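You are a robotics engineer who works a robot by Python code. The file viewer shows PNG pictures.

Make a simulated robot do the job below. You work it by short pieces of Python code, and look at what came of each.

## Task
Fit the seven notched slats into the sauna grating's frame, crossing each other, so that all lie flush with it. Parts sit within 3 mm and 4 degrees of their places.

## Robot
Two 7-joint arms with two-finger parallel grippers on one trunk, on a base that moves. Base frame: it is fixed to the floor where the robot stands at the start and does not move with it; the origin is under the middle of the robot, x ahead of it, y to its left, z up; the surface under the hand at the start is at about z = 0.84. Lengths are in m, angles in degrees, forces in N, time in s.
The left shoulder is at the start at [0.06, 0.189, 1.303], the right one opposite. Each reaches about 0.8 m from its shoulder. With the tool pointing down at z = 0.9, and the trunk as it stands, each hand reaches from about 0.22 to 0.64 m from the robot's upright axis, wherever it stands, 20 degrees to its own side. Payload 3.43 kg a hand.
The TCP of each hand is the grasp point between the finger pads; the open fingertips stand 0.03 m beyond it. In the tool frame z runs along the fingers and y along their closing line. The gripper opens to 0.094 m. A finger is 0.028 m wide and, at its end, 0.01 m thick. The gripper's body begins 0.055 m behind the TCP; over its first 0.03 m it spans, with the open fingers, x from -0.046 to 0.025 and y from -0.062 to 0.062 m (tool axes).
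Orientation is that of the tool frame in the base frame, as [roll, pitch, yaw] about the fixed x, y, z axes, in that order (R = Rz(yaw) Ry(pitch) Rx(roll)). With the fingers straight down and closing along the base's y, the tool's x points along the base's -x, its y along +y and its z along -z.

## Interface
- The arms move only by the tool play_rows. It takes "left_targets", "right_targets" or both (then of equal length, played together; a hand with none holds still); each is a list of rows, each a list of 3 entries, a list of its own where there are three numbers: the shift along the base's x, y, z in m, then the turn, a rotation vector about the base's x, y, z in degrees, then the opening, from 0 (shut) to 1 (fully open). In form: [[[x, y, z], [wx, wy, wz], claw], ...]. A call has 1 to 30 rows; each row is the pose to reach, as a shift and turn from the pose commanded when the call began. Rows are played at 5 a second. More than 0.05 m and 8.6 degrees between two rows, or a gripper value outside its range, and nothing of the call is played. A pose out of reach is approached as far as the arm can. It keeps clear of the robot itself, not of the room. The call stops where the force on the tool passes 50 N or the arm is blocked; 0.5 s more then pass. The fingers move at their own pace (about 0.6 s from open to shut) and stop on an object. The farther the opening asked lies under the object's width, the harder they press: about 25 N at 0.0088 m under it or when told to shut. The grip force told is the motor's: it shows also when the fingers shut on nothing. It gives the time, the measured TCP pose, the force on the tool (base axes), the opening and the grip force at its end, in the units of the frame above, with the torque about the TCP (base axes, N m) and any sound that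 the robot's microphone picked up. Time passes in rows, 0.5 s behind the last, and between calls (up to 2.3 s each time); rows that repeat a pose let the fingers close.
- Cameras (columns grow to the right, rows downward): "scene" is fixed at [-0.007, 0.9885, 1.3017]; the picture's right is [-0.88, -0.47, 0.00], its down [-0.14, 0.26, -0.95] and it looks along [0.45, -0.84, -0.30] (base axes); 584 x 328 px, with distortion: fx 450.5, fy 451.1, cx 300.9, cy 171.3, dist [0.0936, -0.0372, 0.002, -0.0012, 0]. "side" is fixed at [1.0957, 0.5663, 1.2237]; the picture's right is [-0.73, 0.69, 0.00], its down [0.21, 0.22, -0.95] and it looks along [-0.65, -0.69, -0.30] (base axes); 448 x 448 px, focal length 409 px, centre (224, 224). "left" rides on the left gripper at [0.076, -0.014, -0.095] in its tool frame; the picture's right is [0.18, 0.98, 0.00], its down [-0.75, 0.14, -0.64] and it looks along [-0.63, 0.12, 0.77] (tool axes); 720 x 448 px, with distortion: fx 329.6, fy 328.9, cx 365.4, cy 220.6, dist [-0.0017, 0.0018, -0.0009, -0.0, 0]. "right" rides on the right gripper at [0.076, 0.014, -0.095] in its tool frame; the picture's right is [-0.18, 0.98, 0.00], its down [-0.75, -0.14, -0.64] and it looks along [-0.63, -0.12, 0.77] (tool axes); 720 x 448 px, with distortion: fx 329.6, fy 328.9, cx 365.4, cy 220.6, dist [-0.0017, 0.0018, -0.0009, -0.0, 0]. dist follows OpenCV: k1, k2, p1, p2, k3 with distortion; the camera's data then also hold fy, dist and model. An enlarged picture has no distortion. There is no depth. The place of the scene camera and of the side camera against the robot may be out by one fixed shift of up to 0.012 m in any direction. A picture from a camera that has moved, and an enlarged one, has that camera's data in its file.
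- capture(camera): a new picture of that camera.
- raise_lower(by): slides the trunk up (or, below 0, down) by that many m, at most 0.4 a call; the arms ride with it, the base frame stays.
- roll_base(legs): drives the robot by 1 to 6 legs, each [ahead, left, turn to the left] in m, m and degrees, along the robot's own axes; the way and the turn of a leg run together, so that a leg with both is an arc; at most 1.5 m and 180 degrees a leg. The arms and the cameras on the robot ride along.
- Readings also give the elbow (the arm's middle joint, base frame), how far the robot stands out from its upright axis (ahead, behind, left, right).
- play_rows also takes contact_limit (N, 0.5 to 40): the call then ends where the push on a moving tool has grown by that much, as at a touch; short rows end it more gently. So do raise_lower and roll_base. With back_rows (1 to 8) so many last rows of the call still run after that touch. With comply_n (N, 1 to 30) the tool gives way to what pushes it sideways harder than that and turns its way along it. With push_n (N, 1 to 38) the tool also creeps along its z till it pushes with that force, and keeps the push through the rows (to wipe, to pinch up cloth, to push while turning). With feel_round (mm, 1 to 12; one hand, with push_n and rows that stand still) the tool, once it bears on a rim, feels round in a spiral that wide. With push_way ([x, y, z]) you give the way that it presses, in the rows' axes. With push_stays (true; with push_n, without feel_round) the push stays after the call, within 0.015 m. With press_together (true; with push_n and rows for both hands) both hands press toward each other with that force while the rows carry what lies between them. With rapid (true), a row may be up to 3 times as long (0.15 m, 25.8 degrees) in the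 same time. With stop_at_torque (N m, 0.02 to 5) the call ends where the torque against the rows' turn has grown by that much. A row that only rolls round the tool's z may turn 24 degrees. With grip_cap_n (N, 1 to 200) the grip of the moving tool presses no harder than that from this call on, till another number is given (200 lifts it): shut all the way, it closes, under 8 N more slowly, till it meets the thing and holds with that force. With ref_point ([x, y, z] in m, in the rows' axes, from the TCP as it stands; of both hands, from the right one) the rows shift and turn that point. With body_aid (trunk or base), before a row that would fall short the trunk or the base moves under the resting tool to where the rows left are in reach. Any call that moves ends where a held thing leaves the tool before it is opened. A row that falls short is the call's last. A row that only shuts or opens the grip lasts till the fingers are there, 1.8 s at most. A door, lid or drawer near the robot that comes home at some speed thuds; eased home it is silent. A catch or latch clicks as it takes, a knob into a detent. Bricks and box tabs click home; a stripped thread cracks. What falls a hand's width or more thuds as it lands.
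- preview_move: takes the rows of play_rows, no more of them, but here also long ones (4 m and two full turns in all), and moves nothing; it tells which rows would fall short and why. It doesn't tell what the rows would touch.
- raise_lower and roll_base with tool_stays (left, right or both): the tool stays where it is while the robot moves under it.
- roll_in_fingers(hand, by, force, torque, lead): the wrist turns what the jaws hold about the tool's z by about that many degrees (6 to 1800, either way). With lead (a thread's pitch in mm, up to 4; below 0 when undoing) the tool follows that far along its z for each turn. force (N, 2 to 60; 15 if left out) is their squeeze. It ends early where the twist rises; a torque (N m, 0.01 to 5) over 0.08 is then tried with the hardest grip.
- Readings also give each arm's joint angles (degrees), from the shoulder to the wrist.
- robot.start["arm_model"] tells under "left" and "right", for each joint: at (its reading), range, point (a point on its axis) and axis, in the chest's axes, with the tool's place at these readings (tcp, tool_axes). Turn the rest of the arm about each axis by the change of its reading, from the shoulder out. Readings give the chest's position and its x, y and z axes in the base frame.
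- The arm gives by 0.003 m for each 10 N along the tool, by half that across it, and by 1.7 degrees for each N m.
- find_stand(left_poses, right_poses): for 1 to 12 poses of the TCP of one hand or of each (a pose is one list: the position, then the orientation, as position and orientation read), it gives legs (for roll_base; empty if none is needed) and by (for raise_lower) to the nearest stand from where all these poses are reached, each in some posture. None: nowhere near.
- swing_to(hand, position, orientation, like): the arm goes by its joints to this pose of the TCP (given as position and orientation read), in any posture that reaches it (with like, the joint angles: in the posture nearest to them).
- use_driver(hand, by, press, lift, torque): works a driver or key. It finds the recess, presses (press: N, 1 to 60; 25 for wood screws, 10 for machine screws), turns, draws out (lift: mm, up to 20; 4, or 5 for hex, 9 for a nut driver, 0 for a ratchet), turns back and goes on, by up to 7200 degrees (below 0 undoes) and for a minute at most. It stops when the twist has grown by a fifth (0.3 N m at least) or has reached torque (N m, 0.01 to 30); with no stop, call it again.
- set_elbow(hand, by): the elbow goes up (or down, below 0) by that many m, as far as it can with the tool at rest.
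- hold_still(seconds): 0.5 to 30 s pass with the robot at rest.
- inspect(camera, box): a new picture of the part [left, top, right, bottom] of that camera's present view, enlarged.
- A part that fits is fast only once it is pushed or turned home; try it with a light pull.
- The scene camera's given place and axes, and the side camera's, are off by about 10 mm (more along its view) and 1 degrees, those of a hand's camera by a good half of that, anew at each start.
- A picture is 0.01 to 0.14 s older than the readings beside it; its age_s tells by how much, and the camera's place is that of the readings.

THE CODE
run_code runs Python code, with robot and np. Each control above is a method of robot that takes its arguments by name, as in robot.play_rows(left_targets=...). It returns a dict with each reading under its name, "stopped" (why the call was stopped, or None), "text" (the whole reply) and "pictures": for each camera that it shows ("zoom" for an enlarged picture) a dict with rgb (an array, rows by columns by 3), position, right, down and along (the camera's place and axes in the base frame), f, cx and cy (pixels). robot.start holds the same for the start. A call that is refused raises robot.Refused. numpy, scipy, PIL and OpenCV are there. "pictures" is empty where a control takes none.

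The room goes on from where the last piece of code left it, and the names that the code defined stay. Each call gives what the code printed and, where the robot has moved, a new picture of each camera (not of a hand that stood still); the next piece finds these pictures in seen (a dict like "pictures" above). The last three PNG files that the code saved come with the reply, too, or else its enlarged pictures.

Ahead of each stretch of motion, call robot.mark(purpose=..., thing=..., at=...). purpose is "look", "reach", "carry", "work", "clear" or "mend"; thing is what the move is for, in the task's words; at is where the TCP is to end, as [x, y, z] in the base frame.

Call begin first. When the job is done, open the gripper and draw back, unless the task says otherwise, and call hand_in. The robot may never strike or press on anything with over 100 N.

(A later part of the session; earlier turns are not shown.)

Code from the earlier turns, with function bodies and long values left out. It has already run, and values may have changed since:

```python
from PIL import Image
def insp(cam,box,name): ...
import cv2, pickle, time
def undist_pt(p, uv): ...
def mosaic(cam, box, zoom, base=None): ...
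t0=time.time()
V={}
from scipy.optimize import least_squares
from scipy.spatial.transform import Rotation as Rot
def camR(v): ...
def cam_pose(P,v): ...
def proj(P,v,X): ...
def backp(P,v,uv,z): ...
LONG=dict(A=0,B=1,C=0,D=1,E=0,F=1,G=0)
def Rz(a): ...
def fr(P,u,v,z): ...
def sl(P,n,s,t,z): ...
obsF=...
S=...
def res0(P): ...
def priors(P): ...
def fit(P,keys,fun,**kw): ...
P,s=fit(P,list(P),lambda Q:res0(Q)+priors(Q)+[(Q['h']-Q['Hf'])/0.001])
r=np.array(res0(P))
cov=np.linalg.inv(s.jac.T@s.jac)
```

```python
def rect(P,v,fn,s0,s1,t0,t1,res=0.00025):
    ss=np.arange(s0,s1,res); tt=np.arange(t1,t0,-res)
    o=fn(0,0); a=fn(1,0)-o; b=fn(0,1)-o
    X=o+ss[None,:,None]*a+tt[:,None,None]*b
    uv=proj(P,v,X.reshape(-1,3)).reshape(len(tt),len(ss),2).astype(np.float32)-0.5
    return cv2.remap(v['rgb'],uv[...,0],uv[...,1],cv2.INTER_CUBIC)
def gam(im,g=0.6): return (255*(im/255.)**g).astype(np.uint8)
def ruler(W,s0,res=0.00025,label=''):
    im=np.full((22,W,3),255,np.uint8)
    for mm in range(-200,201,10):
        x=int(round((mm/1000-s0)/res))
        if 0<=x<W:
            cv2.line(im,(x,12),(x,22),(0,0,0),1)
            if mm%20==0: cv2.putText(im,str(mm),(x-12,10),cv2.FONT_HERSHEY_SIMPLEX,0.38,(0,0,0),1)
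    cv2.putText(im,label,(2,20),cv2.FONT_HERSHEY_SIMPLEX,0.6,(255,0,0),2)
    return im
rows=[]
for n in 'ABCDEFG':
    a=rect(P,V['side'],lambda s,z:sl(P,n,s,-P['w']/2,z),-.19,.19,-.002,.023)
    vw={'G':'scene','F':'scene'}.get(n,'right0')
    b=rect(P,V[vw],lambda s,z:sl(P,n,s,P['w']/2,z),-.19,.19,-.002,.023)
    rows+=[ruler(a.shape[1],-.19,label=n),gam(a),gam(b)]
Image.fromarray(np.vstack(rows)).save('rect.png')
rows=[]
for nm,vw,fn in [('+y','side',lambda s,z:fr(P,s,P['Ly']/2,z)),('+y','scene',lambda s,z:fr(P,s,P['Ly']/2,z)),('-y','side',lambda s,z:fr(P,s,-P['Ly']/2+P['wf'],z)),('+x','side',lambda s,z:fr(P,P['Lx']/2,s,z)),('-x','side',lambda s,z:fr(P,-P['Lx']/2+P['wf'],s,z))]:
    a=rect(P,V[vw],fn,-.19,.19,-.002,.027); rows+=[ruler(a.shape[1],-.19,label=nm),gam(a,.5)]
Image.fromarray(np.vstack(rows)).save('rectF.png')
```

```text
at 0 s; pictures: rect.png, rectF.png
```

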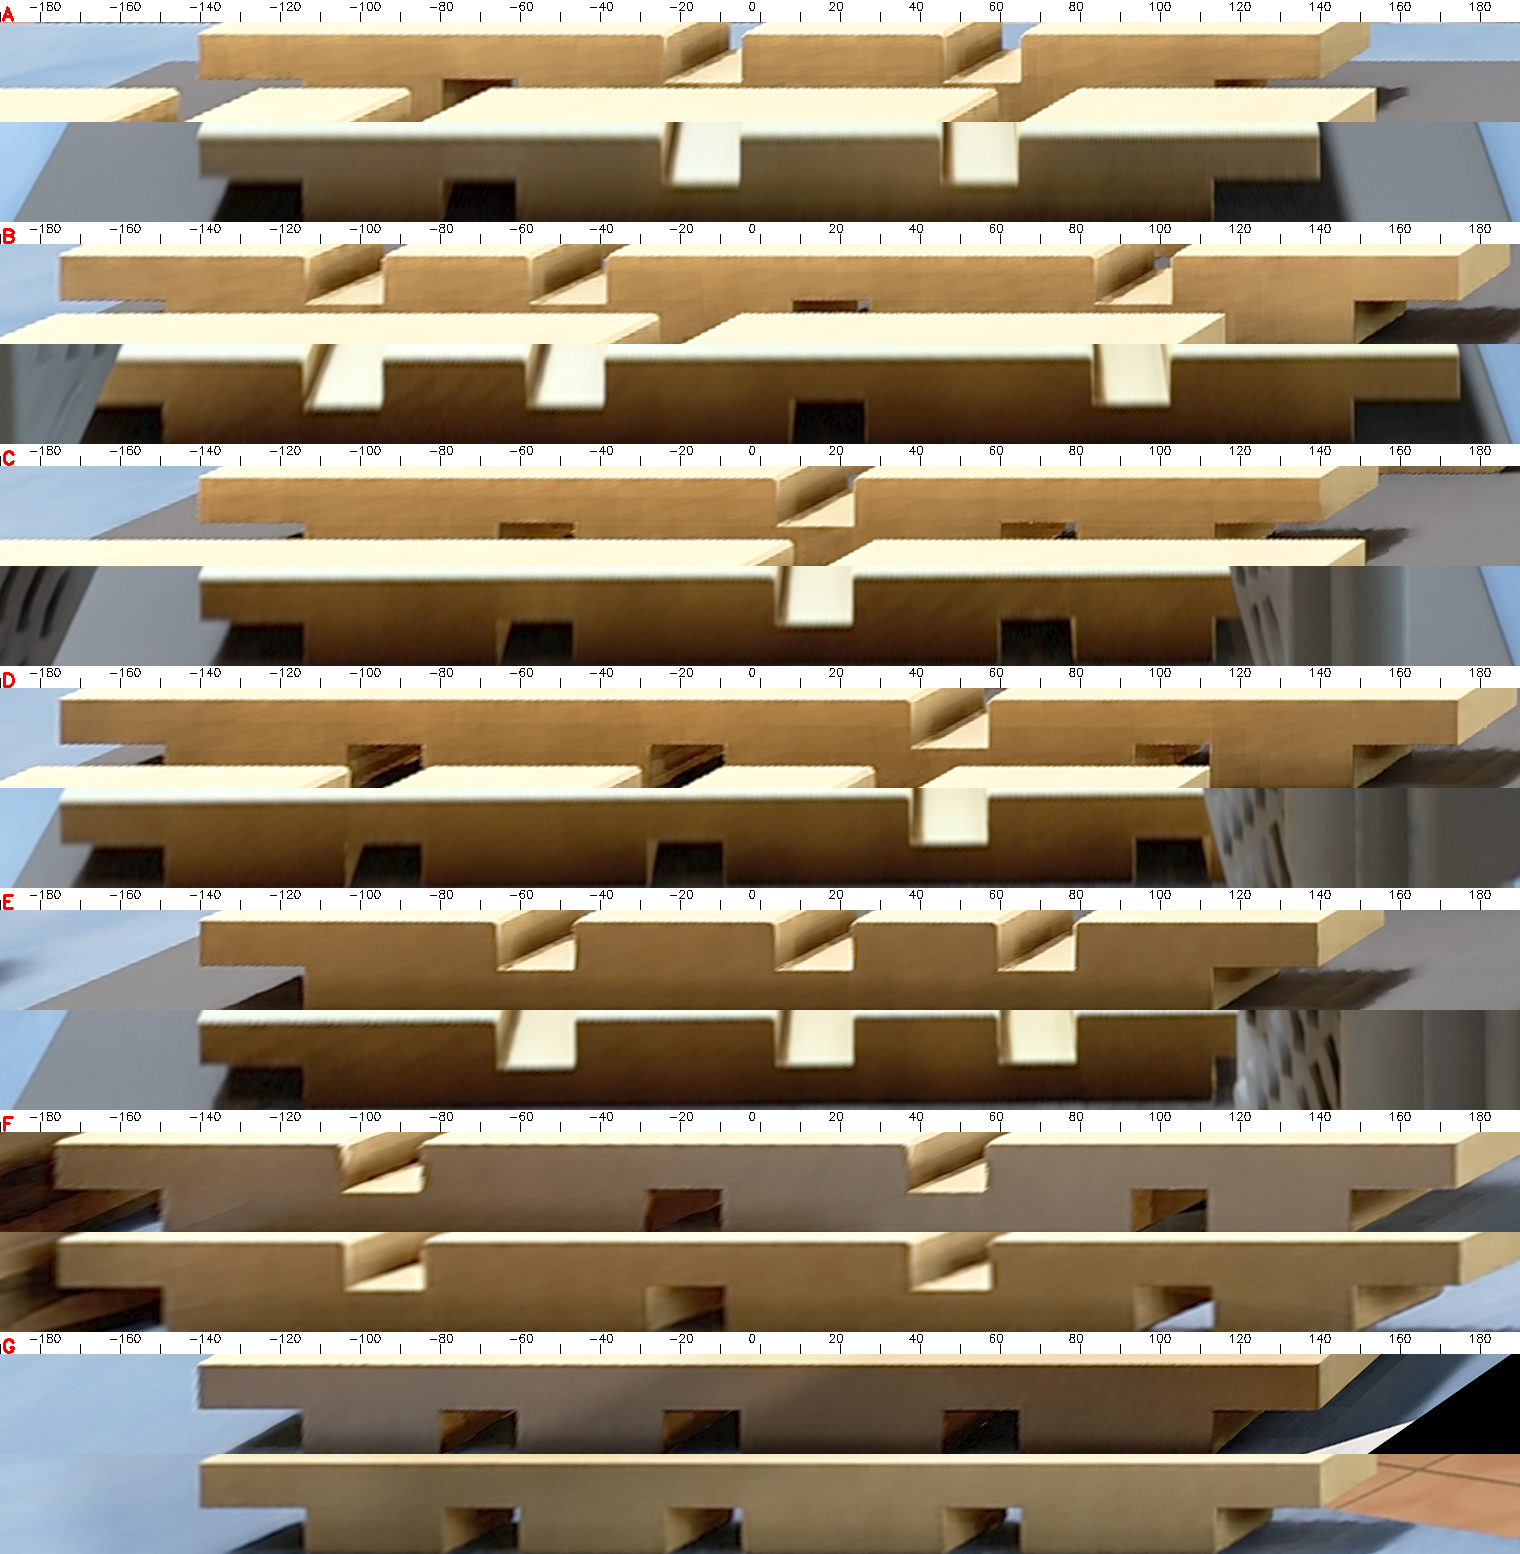

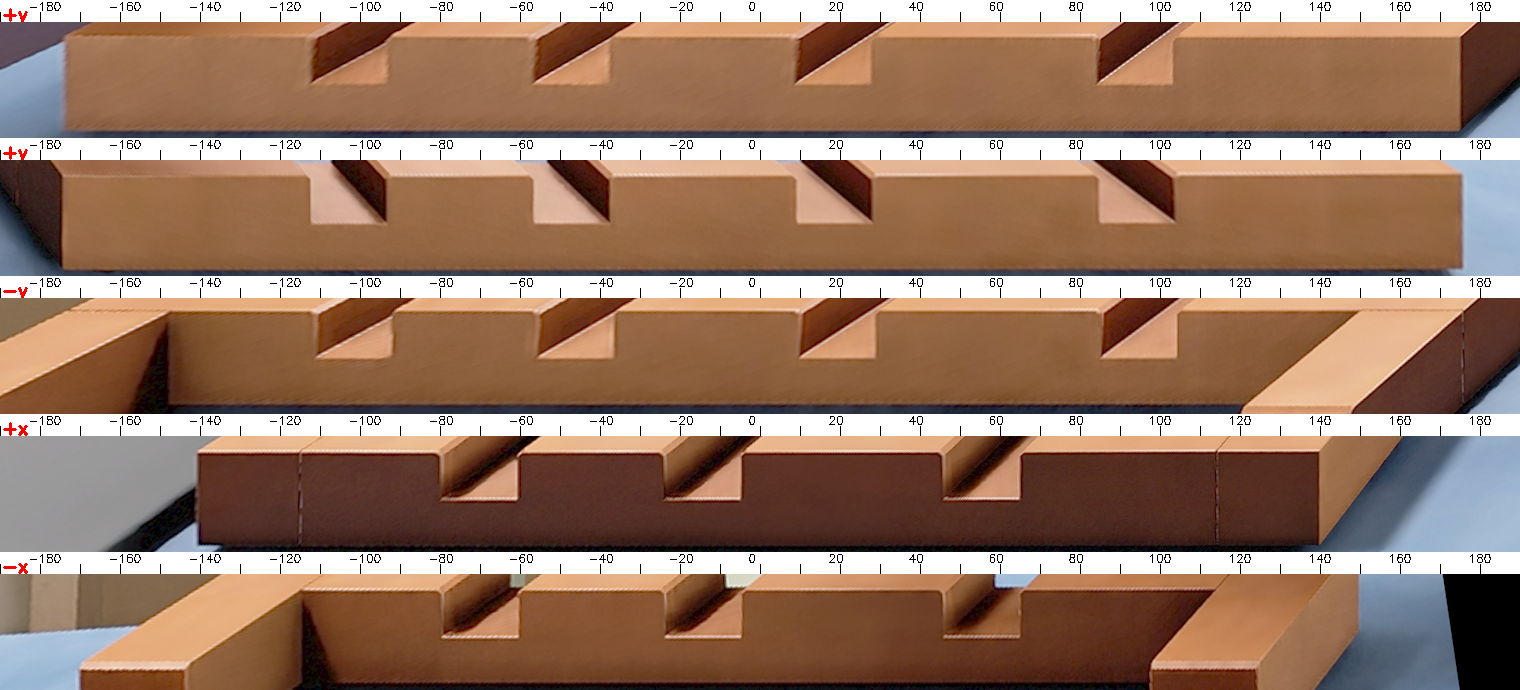

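```python
p=robot.start['pictures']['scene']
def und(p,uv):
    q=undist_pt(p,uv); return q*[p['f'],p['f']]+[p['cx'],p['cy']]
vs=dict(p); vs['cam']='scene'
for nm,uv in [('near +y',(337,327)),('near mid',(370,243)),('near -y',(405,164)),('far +y',(54,279)),('far -y',(257,156))]:
    print(nm,backp(P,vs,und(p,[uv])[0],P['zt']).round(3))
for uv in [(1490,235),(1203,858),(1152,100),(640,96),(0,477)]:
    print(uv,backp(P,V['scene'],uv,P['zt']).round(3))
for uv in [(0,305),(810,0)]:
    print('r0',uv,backp(P,V['right0'],uv,P['zt']).round(3))
def ori(yaw): return [180.,0.,yaw]
tests={'Epick':([0.595,-0.25,0.887],188),'Fpick':([0.706,-0.253,0.887],175),'Gpick':([0.815,0.05,0.88],174),'Cplace':([0.59,0.149,0.885],180)}
for k,(pos,yw) in tests.items():
    for h in ['left','right']:
        r=robot.find_stand(**{h+'_poses':[[pos,ori(yw)]]})
        print(k,h,r['text'][:300].replace('\n',' | '))
insp('scene',[330,100,584,328],'sc5')
insp('side',[280,40,448,300],'sd6')
insp('scene',[0,130,300,328],'sc6')
```

```text
near +y [0.235 0.409 0.842]
near mid [0.286 0.099 0.842]
near -y [ 0.382 -0.557  0.842]
far +y [0.779 0.513 0.842]
far -y [ 0.915 -0.409  0.842]
(1490, 235) [ 0.349 -0.377  0.842]
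(1203, 858) [0.259 0.28  0.842]
(1152, 100) [ 0.615 -0.548  0.842]
(640, 96) [ 0.912 -0.41   0.842]
(0, 477) [0.825 0.23  0.842]
r0 (0, 305) [ 0.367 -0.465  0.842]
r0 (810, 0) [ 0.319 -0.133  0.842]
Traceback (most recent call last):
  File "code8", line 16, in <module>
    r=robot.find_stand(**{h+'_poses':[[pos,ori(yw)]]})
Refused: a pose must be a list of 6 entries
at 0 s; pictures: none, as the robot has not moved
```

```python
for k,(pos,yw) in tests.items():
    for h in ['left','right']:
        r=robot.find_stand(**{h+'_poses':[pos+ori(yw)]})
        print(k,h,r['text'][:300].replace('\n',' | '))
insp('scene',[330,100,584,328],'sc5')
insp('side',[280,40,448,300],'sd6')
insp('scene',[0,130,300,328],'sc6');
```

```text
Epick left legs: [[0.075, -0.375, 0.0]] | by: -0.1
Epick right legs: [[0.0, 0.0, 30.0]] | by: -0.1
Fpick left legs: [[0.075, -0.15, 0.0], [0.0, 0.0, -90.0]] | by: -0.1
Fpick right legs: [[0.075, -0.15, 0.0], [0.0, 0.0, 90.0]] | by: -0.2
Gpick left legs: None | by: None
Gpick right legs: None | by: None
Cplace left legs: [[0.0, 0.0, -15.0]] | by: -0.2
Cplace right legs: [[0.0, 0.3, 0.0], [0.0, 0.0, 15.0]] | by: -0.2
sc5 {'position': array([-0.007 ,  0.9885,  1.3017]), 'right': array([-0.8817, -0.4719,  0.    ]), 'down': array([-0.1407,  0.2629, -0.9545]), 'along': array([ 0.4504, -0.8416, -0.2981]), 'f': 653.8, 'cx': 142.3, 'cy': 103.0, 'age_s': 0.119, 'rgb': (327, 584, 3)}
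sd6 {'position': array([1.0957, 0.5663, 1.2237]), 'right': array([-0.7277,  0.6859,  0.    ]), 'down': array([ 0.2075,  0.2201, -0.9531]), 'along': array([-0.6538, -0.6936, -0.3025]), 'f': 704.4, 'cx': 62.0, 'cy': 317.0, 'age_s': 0.117, 'rgb': (448, 448, 3)}
sc6 {'position': array([-0.007 ,  0.9885,  1.3017]), 'right': array([-0.8817, -0.4719,  0.    ]), 'down': array([-0.1407,  0.2629, -0.9545]), 'along': array([ 0.4504, -0.8416, -0.2981]), 'f': 753.2, 'cx': 508.6, 'cy': 68.8, 'age_s': 0.119, 'rgb': (327, 584, 3)}
at 0 s; pictures: scene, side, sc5.png, sd6.png, sc6.png
```

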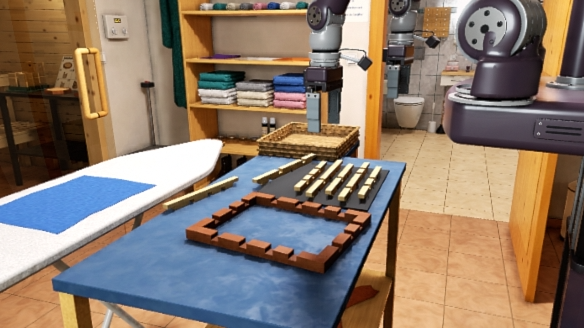

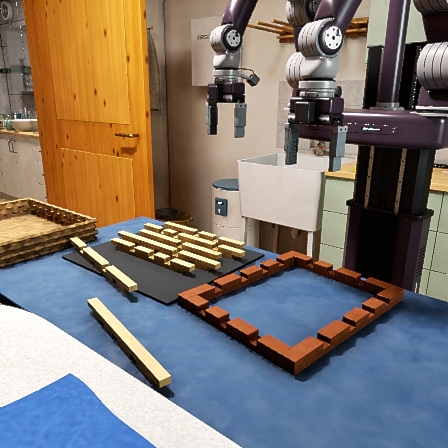

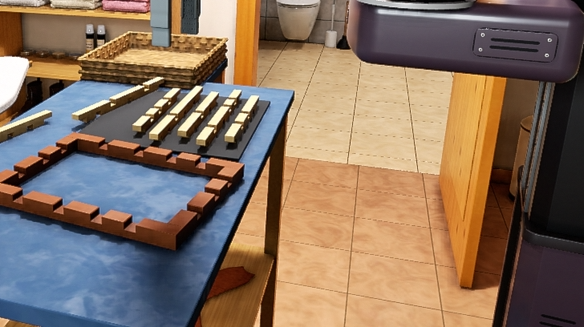

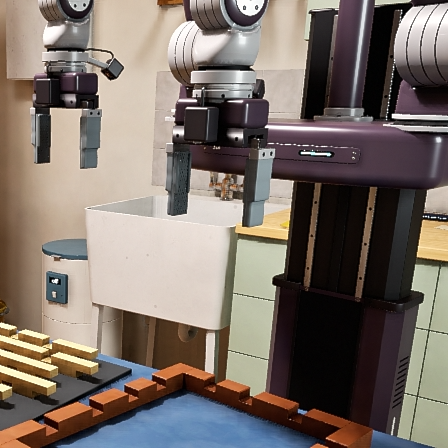

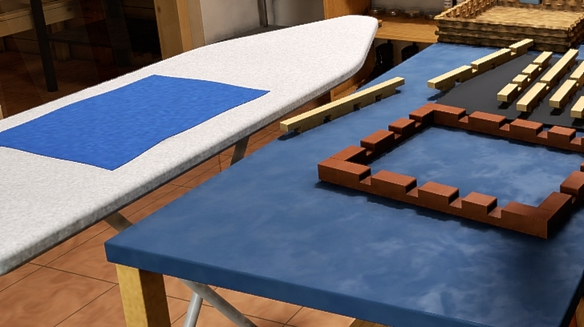

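```python
def toolR(yaw,tilt_y=0,tilt_x=0):
    # yaw: turn from home orientation about base z ; tilts about the tool's own y, x
    R0=np.diag([-1.,1.,-1.])
    return Rz(np.radians(yaw))@R0@Rot.from_euler('y',tilt_y,degrees=True).as_matrix()@Rot.from_euler('x',tilt_x,degrees=True).as_matrix()
def rpy(R): return [float(a) for a in Rot.from_matrix(R).as_euler('xyz',degrees=True)]
def fs(h,poses):
    r=robot.find_stand(**{h+'_poses':[[float(a) for a in p]+rpy(R) for p,R in poses]}); return r['text'][:200].replace('\n',' | ')
for x in [0.70,0.74,0.77,0.79,0.80,0.81]:
    for h in ['right','left']:
        print(x,h,fs(h,[([x,0.0,0.88],toolR(84))]))
Gd=np.array([np.cos(P['Ga']),np.sin(P['Ga']),0])
for s in [-0.1,-0.042,0.02,0.09]:
    for ty in [0,-30,30]:
        R=toolR(84,ty); pos=np.array([P['Gx'],P['Gy'],0.85])+s*Gd-0.03*R[:,2]
        print(s,ty,R[:,2].round(2),[fs(h,[(pos,R)]) for h in ['right','left']])
```

```text
0.7 right legs: [[0.075, -0.15, 0.0], [0.0, 0.0, 90.0]] | by: -0.1
0.7 left legs: [[0.0, 0.0, -60.0]] | by: -0.2
0.74 right legs: [[0.075, -0.15, 0.0], [0.0, 0.0, 90.0]] | by: -0.2
0.74 left legs: [[0.0, 0.0, -60.0]] | by: -0.1
0.77 right legs: [[0.075, -0.15, 0.0], [0.0, 0.0, 90.0]] | by: -0.2
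0.77 left legs: None | by: None
0.79 right legs: None | by: None
0.79 left legs: None | by: None
0.8 right legs: None | by: None
0.8 left legs: None | by: None
0.81 right legs: None | by: None
0.81 left legs: None | by: None
-0.1 0 [ 0.  0. -1.] ['legs: None | by: None', 'legs: None | by: None']
-0.1 -30 [ 0.05  0.5  -0.87] ['legs: None | by: None', 'legs: [[0.075, -0.15, 0.0], [0.0, 0.0, -90.0]] | by: -0.2']
-0.1 30 [-0.05 -0.5  -0.87] ['legs: None | by: None', 'legs: None | by: None']
-0.042 0 [ 0.  0. -1.] ['legs: None | by: None', 'legs: None | by: None']
-0.042 -30 [ 0.05  0.5  -0.87] ['legs: None | by: None', 'legs: None | by: None']
-0.042 30 [-0.05 -0.5  -0.87] ['legs: [[0.675, 0.75, 0.0]] | by: -0.2', 'legs: None | by: None']
0.02 0 [ 0.  0. -1.] ['legs: None | by: None', 'legs: None | by: None']
0.02 -30 [ 0.05  0.5  -0.87] ['legs: None | by: None', 'legs: None | by: None']
0.02 30 [-0.05 -0.5  -0.87] ['legs: [[0.6, 0.75, 0.0]] | by: -0.1', 'legs: None | by: None']
0.09 0 [ 0.  0. -1.] ['legs: [[0.675, 0.75, 0.0]] | by: -0.1', 'legs: None | by: None']
0.09 -30 [ 0.05  0.5  -0.87] ['legs: None | by: None', 'legs: None | by: None']
0.09 30 [-0.05 -0.5  -0.87] ['legs: [[0.6, 0.75, 0.0]] | by: 0.0', 'legs: None | by: None']
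at 0 s; pictures: scene, side
```

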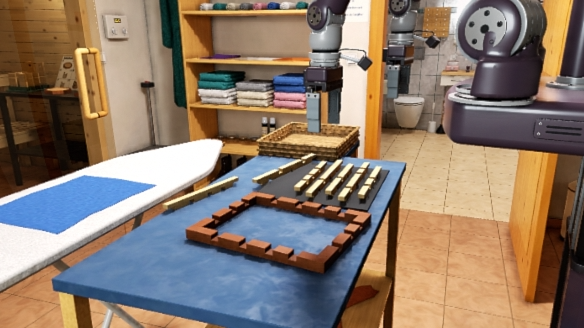

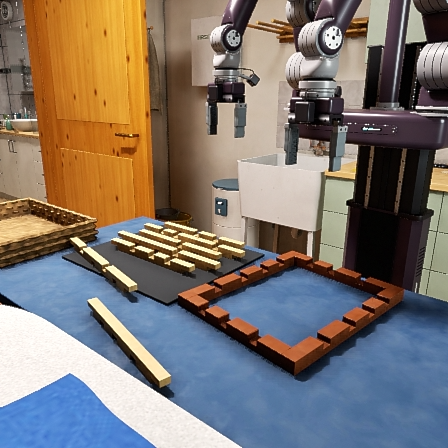

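```python
nrm=np.array([np.cos(np.radians(8.2)),np.sin(np.radians(8.2))]); e0=np.array([0.3005,0.0])
import re
found={}
t0=time.time()
for h in ['right','left']:
  for x in [0.6,0.64,0.67,0.70,0.73,0.755]:
    for y in [-0.4,-0.25,-0.1,0.05,0.2]:
        r=robot.find_stand(**{h+'_poses':[[x,y,0.887]+rpy(toolR(84))]})
        legs=r.get('legs')
        if legs is None: continue
        xx=yy=a=0
        for l in legs: xx+=l[0]; yy+=l[1]; a+=l[2]
        found.setdefault((round(xx,3),round(yy,3),a),[]).append((h[0],x,y,r['by']))
print(time.time()-t0)
for k in sorted(found,key=lambda k:(e0-k[:2])@nrm):
    print(k,'dist to edge %.3f'%((e0-k[:2])@nrm),'rel head %.0f'%(k[2]-8.2),found[k][:4])
```

```text
43.19000816345215
(0.525, 0.75, 0.0) dist to edge -0.329 rel head -8 [('r', 0.755, 0.2, 0.0)]
(0.45, 0.75, 0.0) dist to edge -0.255 rel head -8 [('r', 0.73, 0.2, 0.0)]
(0.3, 0.675, 15.0) dist to edge -0.096 rel head 7 [('r', 0.67, 0.2, 0.0), ('r', 0.7, 0.2, 0.0)]
(0.375, -0.825, 0.0) dist to edge 0.044 rel head -8 [('l', 0.73, -0.4, 0.0), ('l', 0.755, -0.4, 0.0)]
(0.3, -0.825, 0.0) dist to edge 0.118 rel head -8 [('l', 0.7, -0.4, 0.0)]
(0.075, -0.15, 90.0) dist to edge 0.245 rel head 82 [('r', 0.7, -0.25, -0.1), ('r', 0.7, -0.1, -0.1), ('r', 0.7, 0.05, -0.1), ('r', 0.73, -0.1, -0.1)]
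(0.075, -0.15, -90.0) dist to edge 0.245 rel head -98 [('l', 0.67, -0.4, -0.1), ('l', 0.67, -0.25, 0.0), ('l', 0.7, -0.25, -0.1), ('l', 0.7, -0.1, -0.1)]
(0.075, -0.225, 15.0) dist to edge 0.255 rel head 7 [('r', 0.6, -0.4, 0.0), ('r', 0.64, -0.4, -0.1), ('r', 0.64, -0.25, -0.2), ('r', 0.67, -0.4, -0.2)]
(0.075, -0.225, 90.0) dist to edge 0.255 rel head 82 [('r', 0.73, -0.25, -0.2)]
(0.075, -0.3, 90.0) dist to edge 0.266 rel head 82 [('r', 0.755, -0.25, -0.2)]
(0.075, -0.3, 0.0) dist to edge 0.266 rel head -8 [('l', 0.6, -0.1, -0.1)]
(0.075, -0.375, 90.0) dist to edge 0.277 rel head 82 [('r', 0.73, -0.4, -0.2), ('r', 0.755, -0.4, -0.2)]
(0.075, -0.375, 0.0) dist to edge 0.277 rel head -8 [('l', 0.6, -0.25, -0.2)]
(0.0, 0.075, -60.0) dist to edge 0.287 rel head -68 [('l', 0.67, 0.2, -0.2), ('l', 0.7, 0.2, -0.2), ('l', 0.73, 0.2, -0.2)]
(0.0, 0.0, 30.0) dist to edge 0.297 rel head 22 [('r', 0.6, -0.25, -0.2), ('r', 0.6, -0.1, -0.1), ('r', 0.6, 0.05, -0.2), ('r', 0.64, -0.1, -0.2)]
(0.0, 0.0, 90.0) dist to edge 0.297 rel head 82 [('r', 0.6, 0.2, -0.1), ('r', 0.64, 0.2, -0.2), ('r', 0.67, 0.05, -0.2)]
(0.0, 0.0, -15.0) dist to edge 0.297 rel head -23 [('l', 0.6, 0.2, -0.2)]
(0.0, 0.0, -60.0) dist to edge 0.297 rel head -68 [('l', 0.64, -0.1, -0.2), ('l', 0.64, 0.05, -0.1), ('l', 0.64, 0.2, -0.2), ('l', 0.67, 0.05, -0.2)]
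(0.075, -0.525, 0.0) dist to edge 0.298 rel head -8 [('l', 0.6, -0.4, -0.2)]
(0.075, -0.525, -15.0) dist to edge 0.298 rel head -23 [('l', 0.64, -0.4, -0.1)]
(0.0, -0.075, 60.0) dist to edge 0.308 rel head 52 [('r', 0.64, 0.05, -0.2), ('r', 0.67, -0.1, -0.2)]
(0.0, -0.075, -60.0) dist to edge 0.308 rel head -68 [('l', 0.67, -0.1, -0.2)]
(0.0, -0.15, 60.0) dist to edge 0.319 rel head 52 [('r', 0.67, -0.25, -0.2)]
(0.0, -0.15, -30.0) dist to edge 0.319 rel head -38 [('l', 0.6, 0.05, -0.1)]
(0.0, -0.15, -60.0) dist to edge 0.319 rel head -68 [('l', 0.64, -0.25, -0.2)]
at 0 s; pictures: scene, side
```

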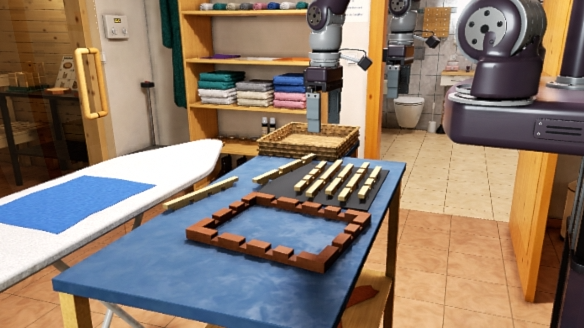

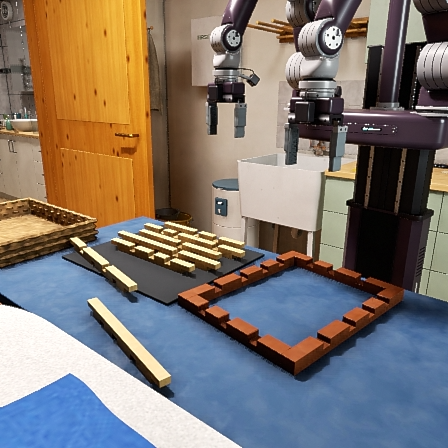

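```python
from scipy.ndimage import map_coordinates, gaussian_filter1d
P.update(X1=-0.103,X2=-0.0475,X3=0.0185,X4=0.094,Y1=-0.070,Y2=-0.014,Y3=0.0555,nw=0.0192,nd=0.0115,su=0.0118,sd=0.011,se=0.0262,h=0.0215)
# notches in slat's own s (sign*frame coordinate), u=up d=down
NOT=dict(A=(1,'Y','duu'),B=(1,'X','uudu'),C=(-1,'Y','dud'),D=(-1,'X','dudd'),E=(-1,'Y','uuu'),F=(-1,'X','dudu'),G=(1,'Y','ddd'))
SEAT=dict(E='X3',B='Y1',A='X1',F='Y3',C='X4',D='Y2',G='X2')
CH=0.002
def slat_geom(P,n):
    """local: s along, t across, z from the top face (0) down"""
    sg,ax,ud=NOT[n]; L=P['Ll'] if LONG[n] else P['Ls']; w=P['w']/2; h=P['h']; nw=P['nw']/2
    ns=sorted([(sg*P[ax+str(i+1)],c) for i,c in enumerate(ud)])
    E=[];B=[]
    ups=[s for s,c in ns if c=='u']; dns=[s for s,c in ns if c=='d']
    a=L/2; b=L/2-P['se']; zu=-P['su']; zd=-P['sd']
    prof=[];cross=[]
    cuts=[-a]+[x for s in ups for x in (s-nw-CH,s+nw+CH)]+[a]
    for i in range(0,len(cuts),2): prof.append(((cuts[i],0),(cuts[i+1],0),'top'))
    cuts=[-b]+[x for s in dns for x in (s-nw-CH,s+nw+CH)]+[b]
    for i in range(0,len(cuts),2): prof.append(((cuts[i],-h),(cuts[i+1],-h),'bot'))
    for s in ups:
        prof+=[((s-nw,zu),(s+nw,zu),'nf'),((s-nw,zu),(s-nw,-CH),'nw'),((s+nw,zu),(s+nw,-CH),'nw')]
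    for s in dns:
        prof+=[((s-nw,zd),(s+nw,zd),'nf'),((s-nw,zd),(s-nw,-h+CH),'nw'),((s+nw,zd),(s+nw,-h+CH),'nw')]
    for e in (-1,1):
        prof+=[((e*a,0),(e*a,zd),'end'),((e*a,zd),(e*b,zd),'nf'),((e*b,zd),(e*b,-h+CH),'nw')]
        cross+=[(e*a,0),(e*a,zd)]
    for (p,q,k) in prof:
        for t in (-w,w): E.append(((p[0],t,p[1]),(q[0],t,q[1]),k))
    for p in cross: E.append(((p[0],-w,p[1]),(p[0],w,p[1]),'end'))
    br=sorted([-a,-b,b,a]+[x for s,c in ns for x in (s-nw,s+nw)])
    for s0,s1 in zip(br[:-1],br[1:]):
        m=(s0+s1)/2; z0,z1=-h,0
        if abs(m)>b or any(abs(m-s)<nw for s in dns): z0=zd
        if any(abs(m-s)<nw for s in ups): z1=zu
        B.append(((s0-1e-4,-w,z0),(s1+1e-4,w,z1)))
    return E,B
def frame_geom(P):
    E=[];B=[]; a=P['Lx']/2;b=P['Ly']/2;wf=P['wf'];H=P['Hf'];nw=P['nw']/2;zn=-P['nd']
    for ax,(la,lb),ns in [(0,(a,b),[P['X%d'%i] for i in (1,2,3,4)]),(1,(b,a),[P['Y%d'%i] for i in (1,2,3)])]:
        f=(lambda s,t,z:(s,t,z)) if ax==0 else (lambda s,t,z:(t,s,z))
        for e in (-1,1):
            for t,l in ((e*lb,la),(e*(lb-wf),la-wf)):
                cuts=[-l]+[x for s in ns for x in (s-nw-CH,s+nw+CH)]+[l]
                for i in range(0,len(cuts),2): E.append((f(cuts[i],t,0),f(cuts[i+1],t,0),'top'))
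                E.append((f(-l,t,-H),f(l,t,-H),'bot'))
                for s in ns:
                    E+=[(f(s-nw,t,zn),f(s+nw,t,zn),'nf'),(f(s-nw,t,zn),f(s-nw,t,-CH),'nw'),(f(s+nw,t,zn),f(s+nw,t,-CH),'nw')]
            br=[-la]+[x for s in ns for x in (s-nw,s+nw)]+[la]
            for i,(s0,s1) in enumerate(zip(br[:-1],br[1:])):
                p=np.array(f(s0-1e-4,e*lb,-H));q=np.array(f(s1+1e-4,e*(lb-wf),zn if i%2 else 0))
                B.append((np.minimum(p,q),np.maximum(p,q)))
    for e in (-1,1):
        for g in (-1,1): E.append(((e*a,g*b,0),(e*a,g*b,-H),'end'))
    return E,B
def geom(P,n): return frame_geom(P) if n=='frame' else slat_geom(P,n[0])
def obj_pose(P,n):
    if n=='frame': return np.array([P['fx'],P['fy'],P['zt']+P['Hf']]),Rz(P['fa'])
    if n+'z' in P:
        return np.array([P[n+'x'],P[n+'y'],P[n+'z']]),Rot.from_euler('xyz',[P[n+'r'],P[n+'p'],P[n+'a']]).as_matrix()
    return np.array([P[n+'x'],P[n+'y'],P['zt']+(0 if n=='G' else P['mat'])+P['h']]),Rz(P[n+'a'])
def occluded(C,X,o,R,B,eps=0.00025):
    c=(C-o)@R; x=(X-o)@R; d=x-c; occ=np.zeros(len(X),bool)
    d=np.where(np.abs(d)<1e-9,1e-9,d)
    for lo,hi in B:
        lo=np.array(lo)+[0,eps,eps] if False else np.array(lo)+eps*0.4; hi=np.array(hi)-eps*0.4
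        t0=(lo-c)/d;t1=(hi-c)/d; tn=np.minimum(t0,t1).max(1); tf=np.maximum(t0,t1).min(1)
        occ|=(tn<tf)&(tn<1)&(tf>0)
    return occ
def hand_boxes(width,m=0.002):
    g=width/2
    return [((-.014-m,g,-.012),(.014+m,g+.011+m,.03+m)),((-.014-m,-g-.011-m,-.012),(.014+m,-g,.03+m)),
            ((-.016-m,g,-.06),(.016+m,g+.019+m,0.0)),((-.016-m,-g-.019-m,-.06),(.016+m,-g,0.0)),
            ((-.048,-.066,-.2),(.028,.066,-.053))]
def samples(P,v,n,others,step=0.003,skip=('bot',)):
    E,B=geom(P,n); o,R=obj_pose(P,n); C,_=cam_pose(P,v)
    idx=[];fr_=[]
    for i,(p,q,k) in enumerate(E):
        if k in skip: continue
        l=np.linalg.norm(np.subtract(q,p)); st=step if l>0.03 else step*0.55
        m=max(1,int((l-0.003)/st))
        for j in range(m): idx.append(i); fr_.append((0.0015+(l-0.003)*(j+.5)/m)/l)
    idx=np.array(idx);fr_=np.array(fr_)
    A=np.array([e[0] for e in E],float);Bq=np.array([e[1] for e in E],float)
    X=(A[idx]+(Bq-A)[idx]*fr_[:,None])@R.T+o; T=(Bq-A)[idx]@R.T; T/=np.linalg.norm(T,axis=1)[:,None]
    occ=occluded(C,X,o,R,B)
    for m in others:
        if m!=n: occ|=occluded(C,X,*obj_pose(P,m),geom(P,m)[1],eps=-0.002)
    for (ho,hR,hw) in v.get('hands',[]): occ|=occluded(C,X,ho,hR,hand_boxes(hw))
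    uv=proj(P,v,X); t=proj(P,v,X+T*1e-3)-uv; tl=np.linalg.norm(t,axis=1); t/=tl[:,None]
    H,W=v['rgb'].shape[:2]
    ok=~occ&(uv[:,0]>12)&(uv[:,0]<W-12)&(uv[:,1]>12)&(uv[:,1]<H-12)&(tl>0.45)
    return idx[ok],fr_[ok],uv[ok],t[ok]
def match(P,v,n,others,rad=4,thr=3.0,**kw):
    idx,fr_,uv,t=samples(P,v,n,others,**kw)
    if len(idx)==0: return None
    nr=np.stack([-t[:,1],t[:,0]],1); ds=np.arange(-rad-3,rad+3.01,0.25)
    if 'f32' not in v: v['f32']=v['rgb'].astype(np.float32)
    prof=0
    for a in (-1.5,-0.5,0.5,1.5):
        q=(uv[:,None,:]+ds[None,:,None]*nr[:,None,:]+a*t[:,None,:]-0.5).astype(np.float32)
        prof=prof+cv2.remap(v['f32'],q[...,0],q[...,1],cv2.INTER_LINEAR)/4
    g=np.linalg.norm(gaussian_filter1d(prof,3.0,axis=1,order=1),axis=2)*4
    pk=np.zeros_like(g,bool); pk[:,1:-1]=(g[:,1:-1]>=g[:,:-2])&(g[:,1:-1]>g[:,2:]); pk&=np.abs(ds)[None]<=rad
    sc=np.where(pk,g*np.exp(-0.5*(ds/(rad*0.8))**2),0); j=sc.argmax(1); r=np.arange(len(j)); j=np.clip(j,1,len(ds)-2)
    ok=(sc[r,j]>0)&(g[r,j]>thr)
    y0,y1,y2=g[r,j-1],g[r,j],g[r,j+1]; d=ds[j]+0.25*0.5*(y0-y2)/np.minimum(y0-2*y1+y2,-1e-6)
    return dict(v=v,n=n,idx=idx[ok],fr=fr_[ok],pt=(uv+d[:,None]*nr)[ok],nr=nr[ok])
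def res_edges(P,M):
    cache={};out=[]
    for m in M:
        n=m['n']
        if n not in cache:
            E,_=geom(P,n);o,R=obj_pose(P,n)
            cache[n]=(np.array([e[0] for e in E],float)@R.T+o,np.array([e[1] for e in E],float)@R.T+o)
        A,B=cache[n]; X=A[m['idx']]+(B-A)[m['idx']]*m['fr'][:,None]
        out.append(((proj(P,m['v'],X)-m['pt'])*m['nr']).sum(1)*m['v'].get('wt',1.0))
    return np.concatenate(out)
def overlay(P,v,objs,name,others=None,scale=1,crop=None):
    im=v['rgb'].copy()
    if scale!=1: im=cv2.resize(im,None,fx=scale,fy=scale,interpolation=cv2.INTER_CUBIC)
    for n in objs:
        _,_,uv,_=samples(P,v,n,others or objs,step=0.002,skip=())
        for u in uv: cv2.circle(im,(int((u[0]*scale-.5)*16),int((u[1]*scale-.5)*16)),14,(0,255,0) if n=='frame' else (255,0,0),-1,cv2.LINE_AA,4)
    if crop: im=im[int(crop[1]*scale):int(crop[3]*scale),int(crop[0]*scale):int(crop[2]*scale)]
    Image.fromarray(im).save(name+'.png')
def Rrpy(o): return Rot.from_euler('xyz',o,degrees=True).as_matrix()
st=robot.start
for h in ('left','right'): V[h+'0']['hands']=[(np.array(st[h+'_position']),Rrpy(st[h+'_orientation']),st[h+'_width'])]
ALL=['frame']+list('ABCDEFG')
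keys=list(P)
for it,rad in enumerate([5,3,2.5]):
    M=[m for vw in V for n in ALL for m in [match(P,V[vw],n,ALL,rad=rad,skip=() if (n=='frame' or n=='G') and vw in('scene','side') else ('bot',))] if m and len(m['idx'])]
    P,s=fit(P,keys,lambda Q:np.concatenate([res_edges(Q,M),priors(Q),[(Q['Lx']-0.35)/0.002,(Q['h']-0.0215)/0.0005]]),loss='soft_l1',f_scale=0.6,max_nfev=12)
    r=res_edges(P,M); print(it,len(r),'mad',1.48*np.median(np.abs(r)))
print({k:round(P[k],4) for k in P})
overlay(P,V['side'],ALL,'ov1'); overlay(P,V['right0'],ALL,'ov2')
```

```text
0 9315 mad 0.23350155282066523
1 9609 mad 0.2323330409102054
2 9519 mad 0.23332164527699117
{'scene_t0': np.float64(-0.0019), 'scene_r0': np.float64(-0.0011), 'scene_t1': np.float64(0.0006), 'scene_r1': np.float64(0.0099), 'scene_t2': np.float64(-0.0026), 'scene_r2': np.float64(0.0058), 'side_t0': np.float64(0.0015), 'side_r0': np.float64(0.0031), 'side_t1': np.float64(-0.0066), 'side_r1': np.float64(-0.0061), 'side_t2': np.float64(0.0059), 'side_r2': np.float64(-0.0117), 'left_t0': np.float64(-0.0008), 'left_r0': np.float64(-0.0053), 'left_t1': np.float64(-0.0046), 'left_r1': np.float64(0.0015), 'left_t2': np.float64(0.0023), 'left_r2': np.float64(0.002), 'right_t0': np.float64(0.001), 'right_r0': np.float64(0.0081), 'right_t1': np.float64(0.0042), 'right_r1': np.float64(-0.0094), 'right_t2': np.float64(-0.0011), 'right_r2': np.float64(-0.0109), 'zt': np.float64(0.8404), 'mat': np.float64(0.0079), 'Hf': np.float64(0.0235), 'wf': np.float64(0.0258), 'Lx': np.float64(0.351), 'Ly': np.float64(0.2813), 'fx': np.float64(0.4963), 'fy': np.float64(0.1255), 'fa': np.float64(-0.0022), 'w': np.float64(0.0181), 'h': np.float64(0.0205), 'Ls': np.float64(0.2813), 'Ll': np.float64(0.3511), 'Ax': np.float64(0.4075), 'Ay': np.float64(-0.2601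), 'Aa': np.float64(1.7135), 'Bx': np.float64(0.454), 'By': np.float64(-0.2535), 'Ba': np.float64(1.7136), 'Cx': np.float64(0.5004), 'Cy': np.float64(-0.2468), 'Ca': np.float64(1.7136), 'Dx': np.float64(0.5468), 'Dy': np.float64(-0.2402), 'Da': np.float64(1.7137), 'Ex': np.float64(0.5932), 'Ey': np.float64(-0.2335), 'Ea': np.float64(1.7137), 'Fx': np.float64(0.7054), 'Fy': np.float64(-0.2709), 'Fa': np.float64(1.4833), 'Gx': np.float64(0.8138), 'Gy': np.float64(0.027), 'Ga': np.float64(1.4676), 'X1': np.float64(-0.1038), 'X2': np.float64(-0.0479), 'X3': np.float64(0.0179), 'X4': np.float64(0.0937), 'Y1': np.float64(-0.0698), 'Y2': np.float64(-0.014), 'Y3': np.float64(0.0559), 'nw': np.float64(0.0193), 'nd': np.float64(0.012), 'su': np.float64(0.0122), 'sd': np.float64(0.0113), 'se': np.float64(0.0264)}
at 0 s; pictures: ov2.png
```

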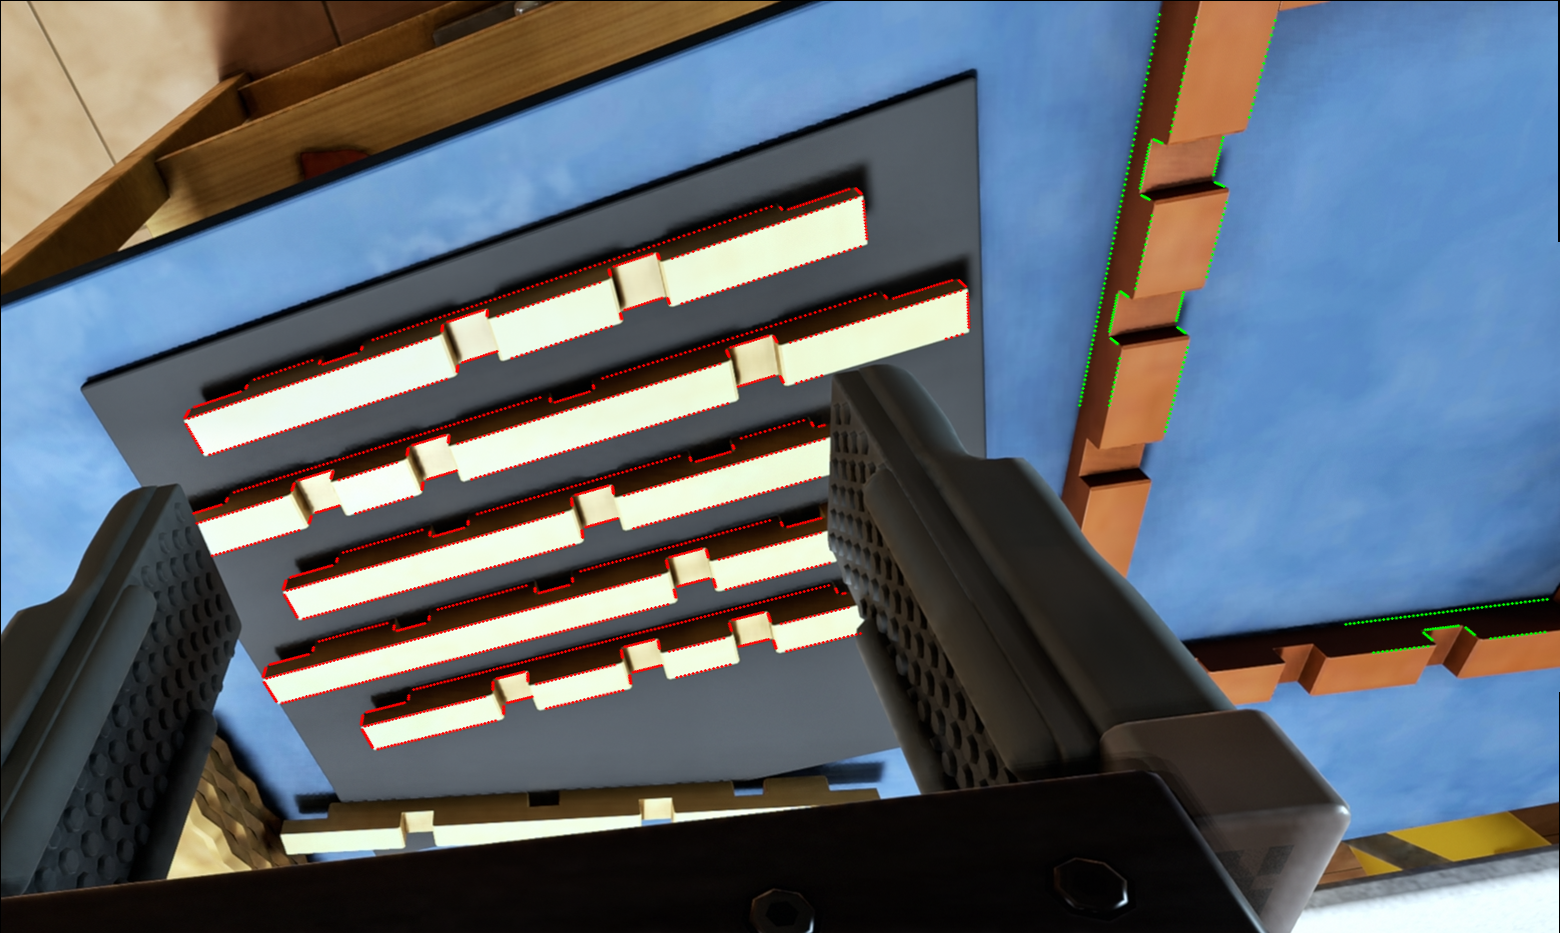

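```python
rows=[]
for n,vw,t in [('G','side',-1),('G','scene',1),('E','side',-1),('A','scene',1),('F','side',-1)]:
    o,R=obj_pose(P,n)
    a=rect(P,V[vw],lambda s,z:o+R@np.array([s,t*P['w']/2,z]),0.0,.19,-.032,.003,res=0.000125)
    a=gam(a).copy()
    for mm in (0,10,20,22,24,26): cv2.line(a,(0,int((3+mm)*8)),(25,int((3+mm)*8)),(255,0,0),1)
    rows+=[a]
Image.fromarray(np.vstack(rows)).save('rect.png')
Hd={}
Hd['side_r0']=mosaic('side',[192,72,266,146],6); Hd['side_l0']=mosaic('side',[278,102,352,176],6)
Hd['scene_l0']=mosaic('scene',[266,84,363,138],6); Hd['scene_r0']=mosaic('scene',[350,50,447,104],6)
def tipmarks(v,pos,R,wd):
    im=v['rgb'].copy()
    for sx in(-1,1):
        for sy in (-1,1):
            for k in (0,0.01):
                u=proj(P,v,pos+R@np.array([sx*.014,sy*(wd/2+k),0.03]))[0]
                cv2.circle(im,(int(u[0]),int(u[1])),2,(255,0,0),-1)
    return im
ims=[tipmarks(Hd[k],np.array(st[h+'_position']),Rrpy(st[h+'_orientation']),0.094) for k,h in [('side_r0','right'),('side_l0','left'),('scene_r0','right'),('scene_l0','left')]]
W=Image.new('RGB',(1200,800))
for im,xy in zip(ims,[(0,0),(600,0),(0,460),(600,460)]): W.paste(Image.fromarray(im),xy)
W.save('tips.png')
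```

```text
at 0 s; pictures: rect.png, tips.png
```

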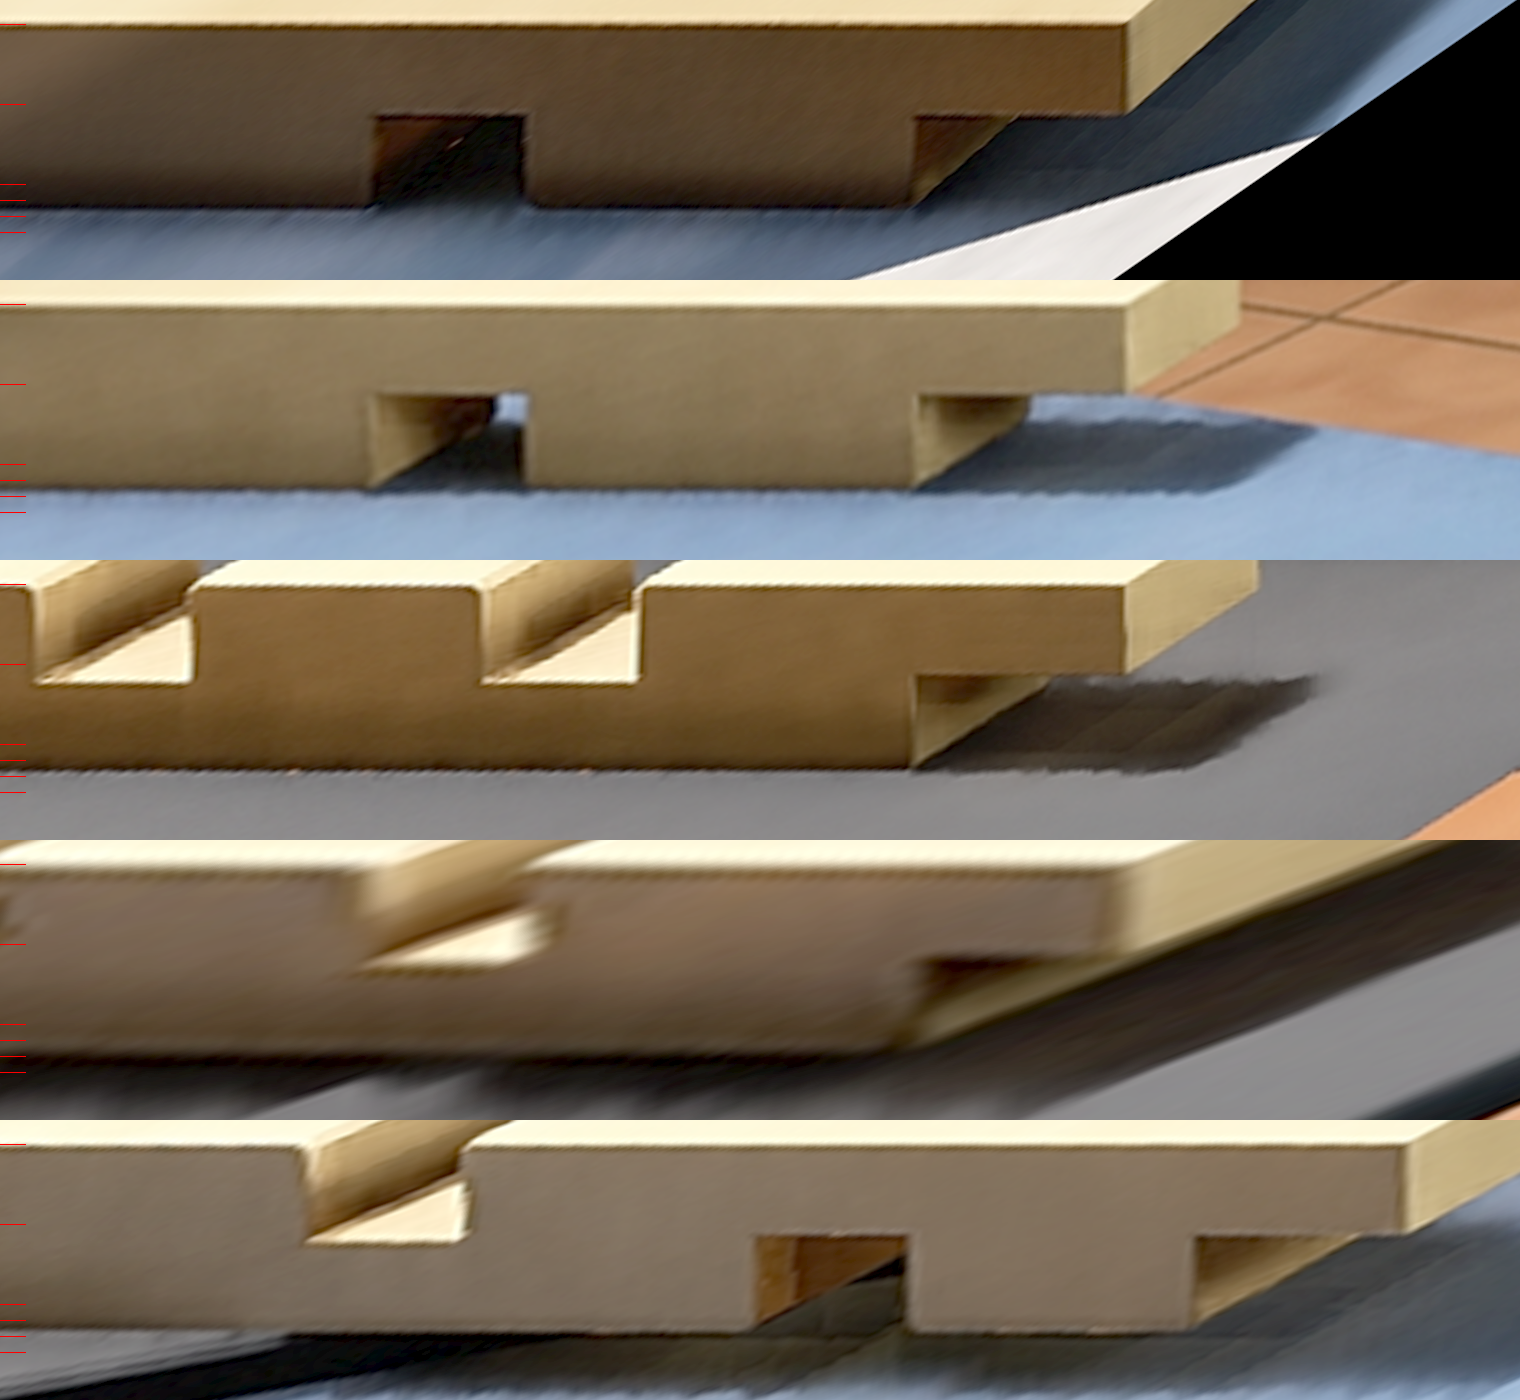

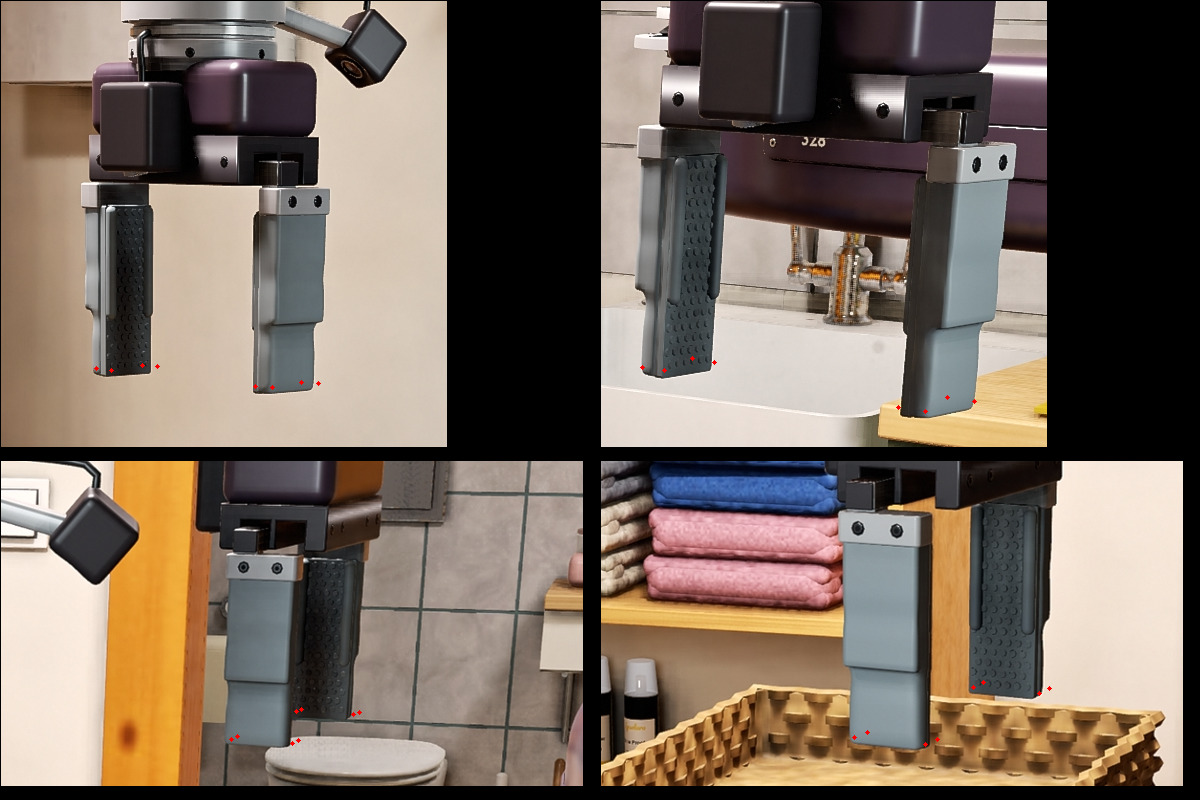

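```python
# decouple table height from frame
P['g0']=P['h']-0.0232; P['h']=0.0232
def obj_pose(P,n):
    if n=='frame': return np.array([P['fx'],P['fy'],P['zt']+P['Hf']]),Rz(P['fa'])
    if n+'z' in P:
        return np.array([P[n+'x'],P[n+'y'],P[n+'z']]),Rot.from_euler('xyz',[P[n+'r'],P[n+'p'],P[n+'a']]).as_matrix()
    return np.array([P[n+'x'],P[n+'y'],P['zt']+P['g0']+(0 if n=='G' else P['mat'])+P['h']]),Rz(P[n+'a'])
th=np.radians(77); A_=np.array([[np.sin(th),-(1-np.cos(th))],[1-np.cos(th),np.sin(th)]])/th
al=np.linalg.solve(A_,[0.024-0.0013,-0.125-0.0009]); print(al)
robot.mark(purpose='reach',thing='first slat (short, three notches on top)',at=[0.339,0.143,1.159])
last=robot.roll_base(legs=[[float(al[0]),float(al[1]),77.0]])
print(last['text'])
```

```text
[-0.06542269 -0.12160848]
clock: 3.9
left_position: [0.0156, 0.2883, 1.126]
left_orientation: [179.9, -0.1, -100.5]
left_ft_force: [-0.2, -0.2, 0.1]
left_ft_torque: [-0.02, 0.01, 0.04]
left_width: 0.094
left_finger_force: 0.1
left_joint angles: [-16.9, 20.9, 21.6, 106.3, 0.0, 31.3, 16.9]
left_elbow: [-0.0666, 0.1346, 1.546]
right_position: [0.3275, 0.1572, 1.1587]
right_orientation: [179.9, -0.1, -100.5]
right_ft_force: [0.0, 1.0, -0.5]
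right_ft_torque: [0.02, -0.02, 0.0]
right_width: 0.094
right_finger_force: 0.0
right_joint angles: [11.7, 6.6, 19.7, 125.7, 0.0, 28.1, -11.8]
right_elbow: [0.2645, 0.0098, 1.5869]
trunk travel left (down, up): [-0.875, 0.115]
robot x, y, heading: [0.0247, -0.1221, 79.4]
stands out: [0.456, 0.25, 0.27, 0.308]
chest position: [0.0245, -0.1226, 1.3024]
chest axes: [[0.1827, 0.9832, -0.0012], [-0.9832, 0.1827, 0.0007], [0.0009, 0.0011, 1.0]]
at 4 s; pictures: scene, right, left, side
```

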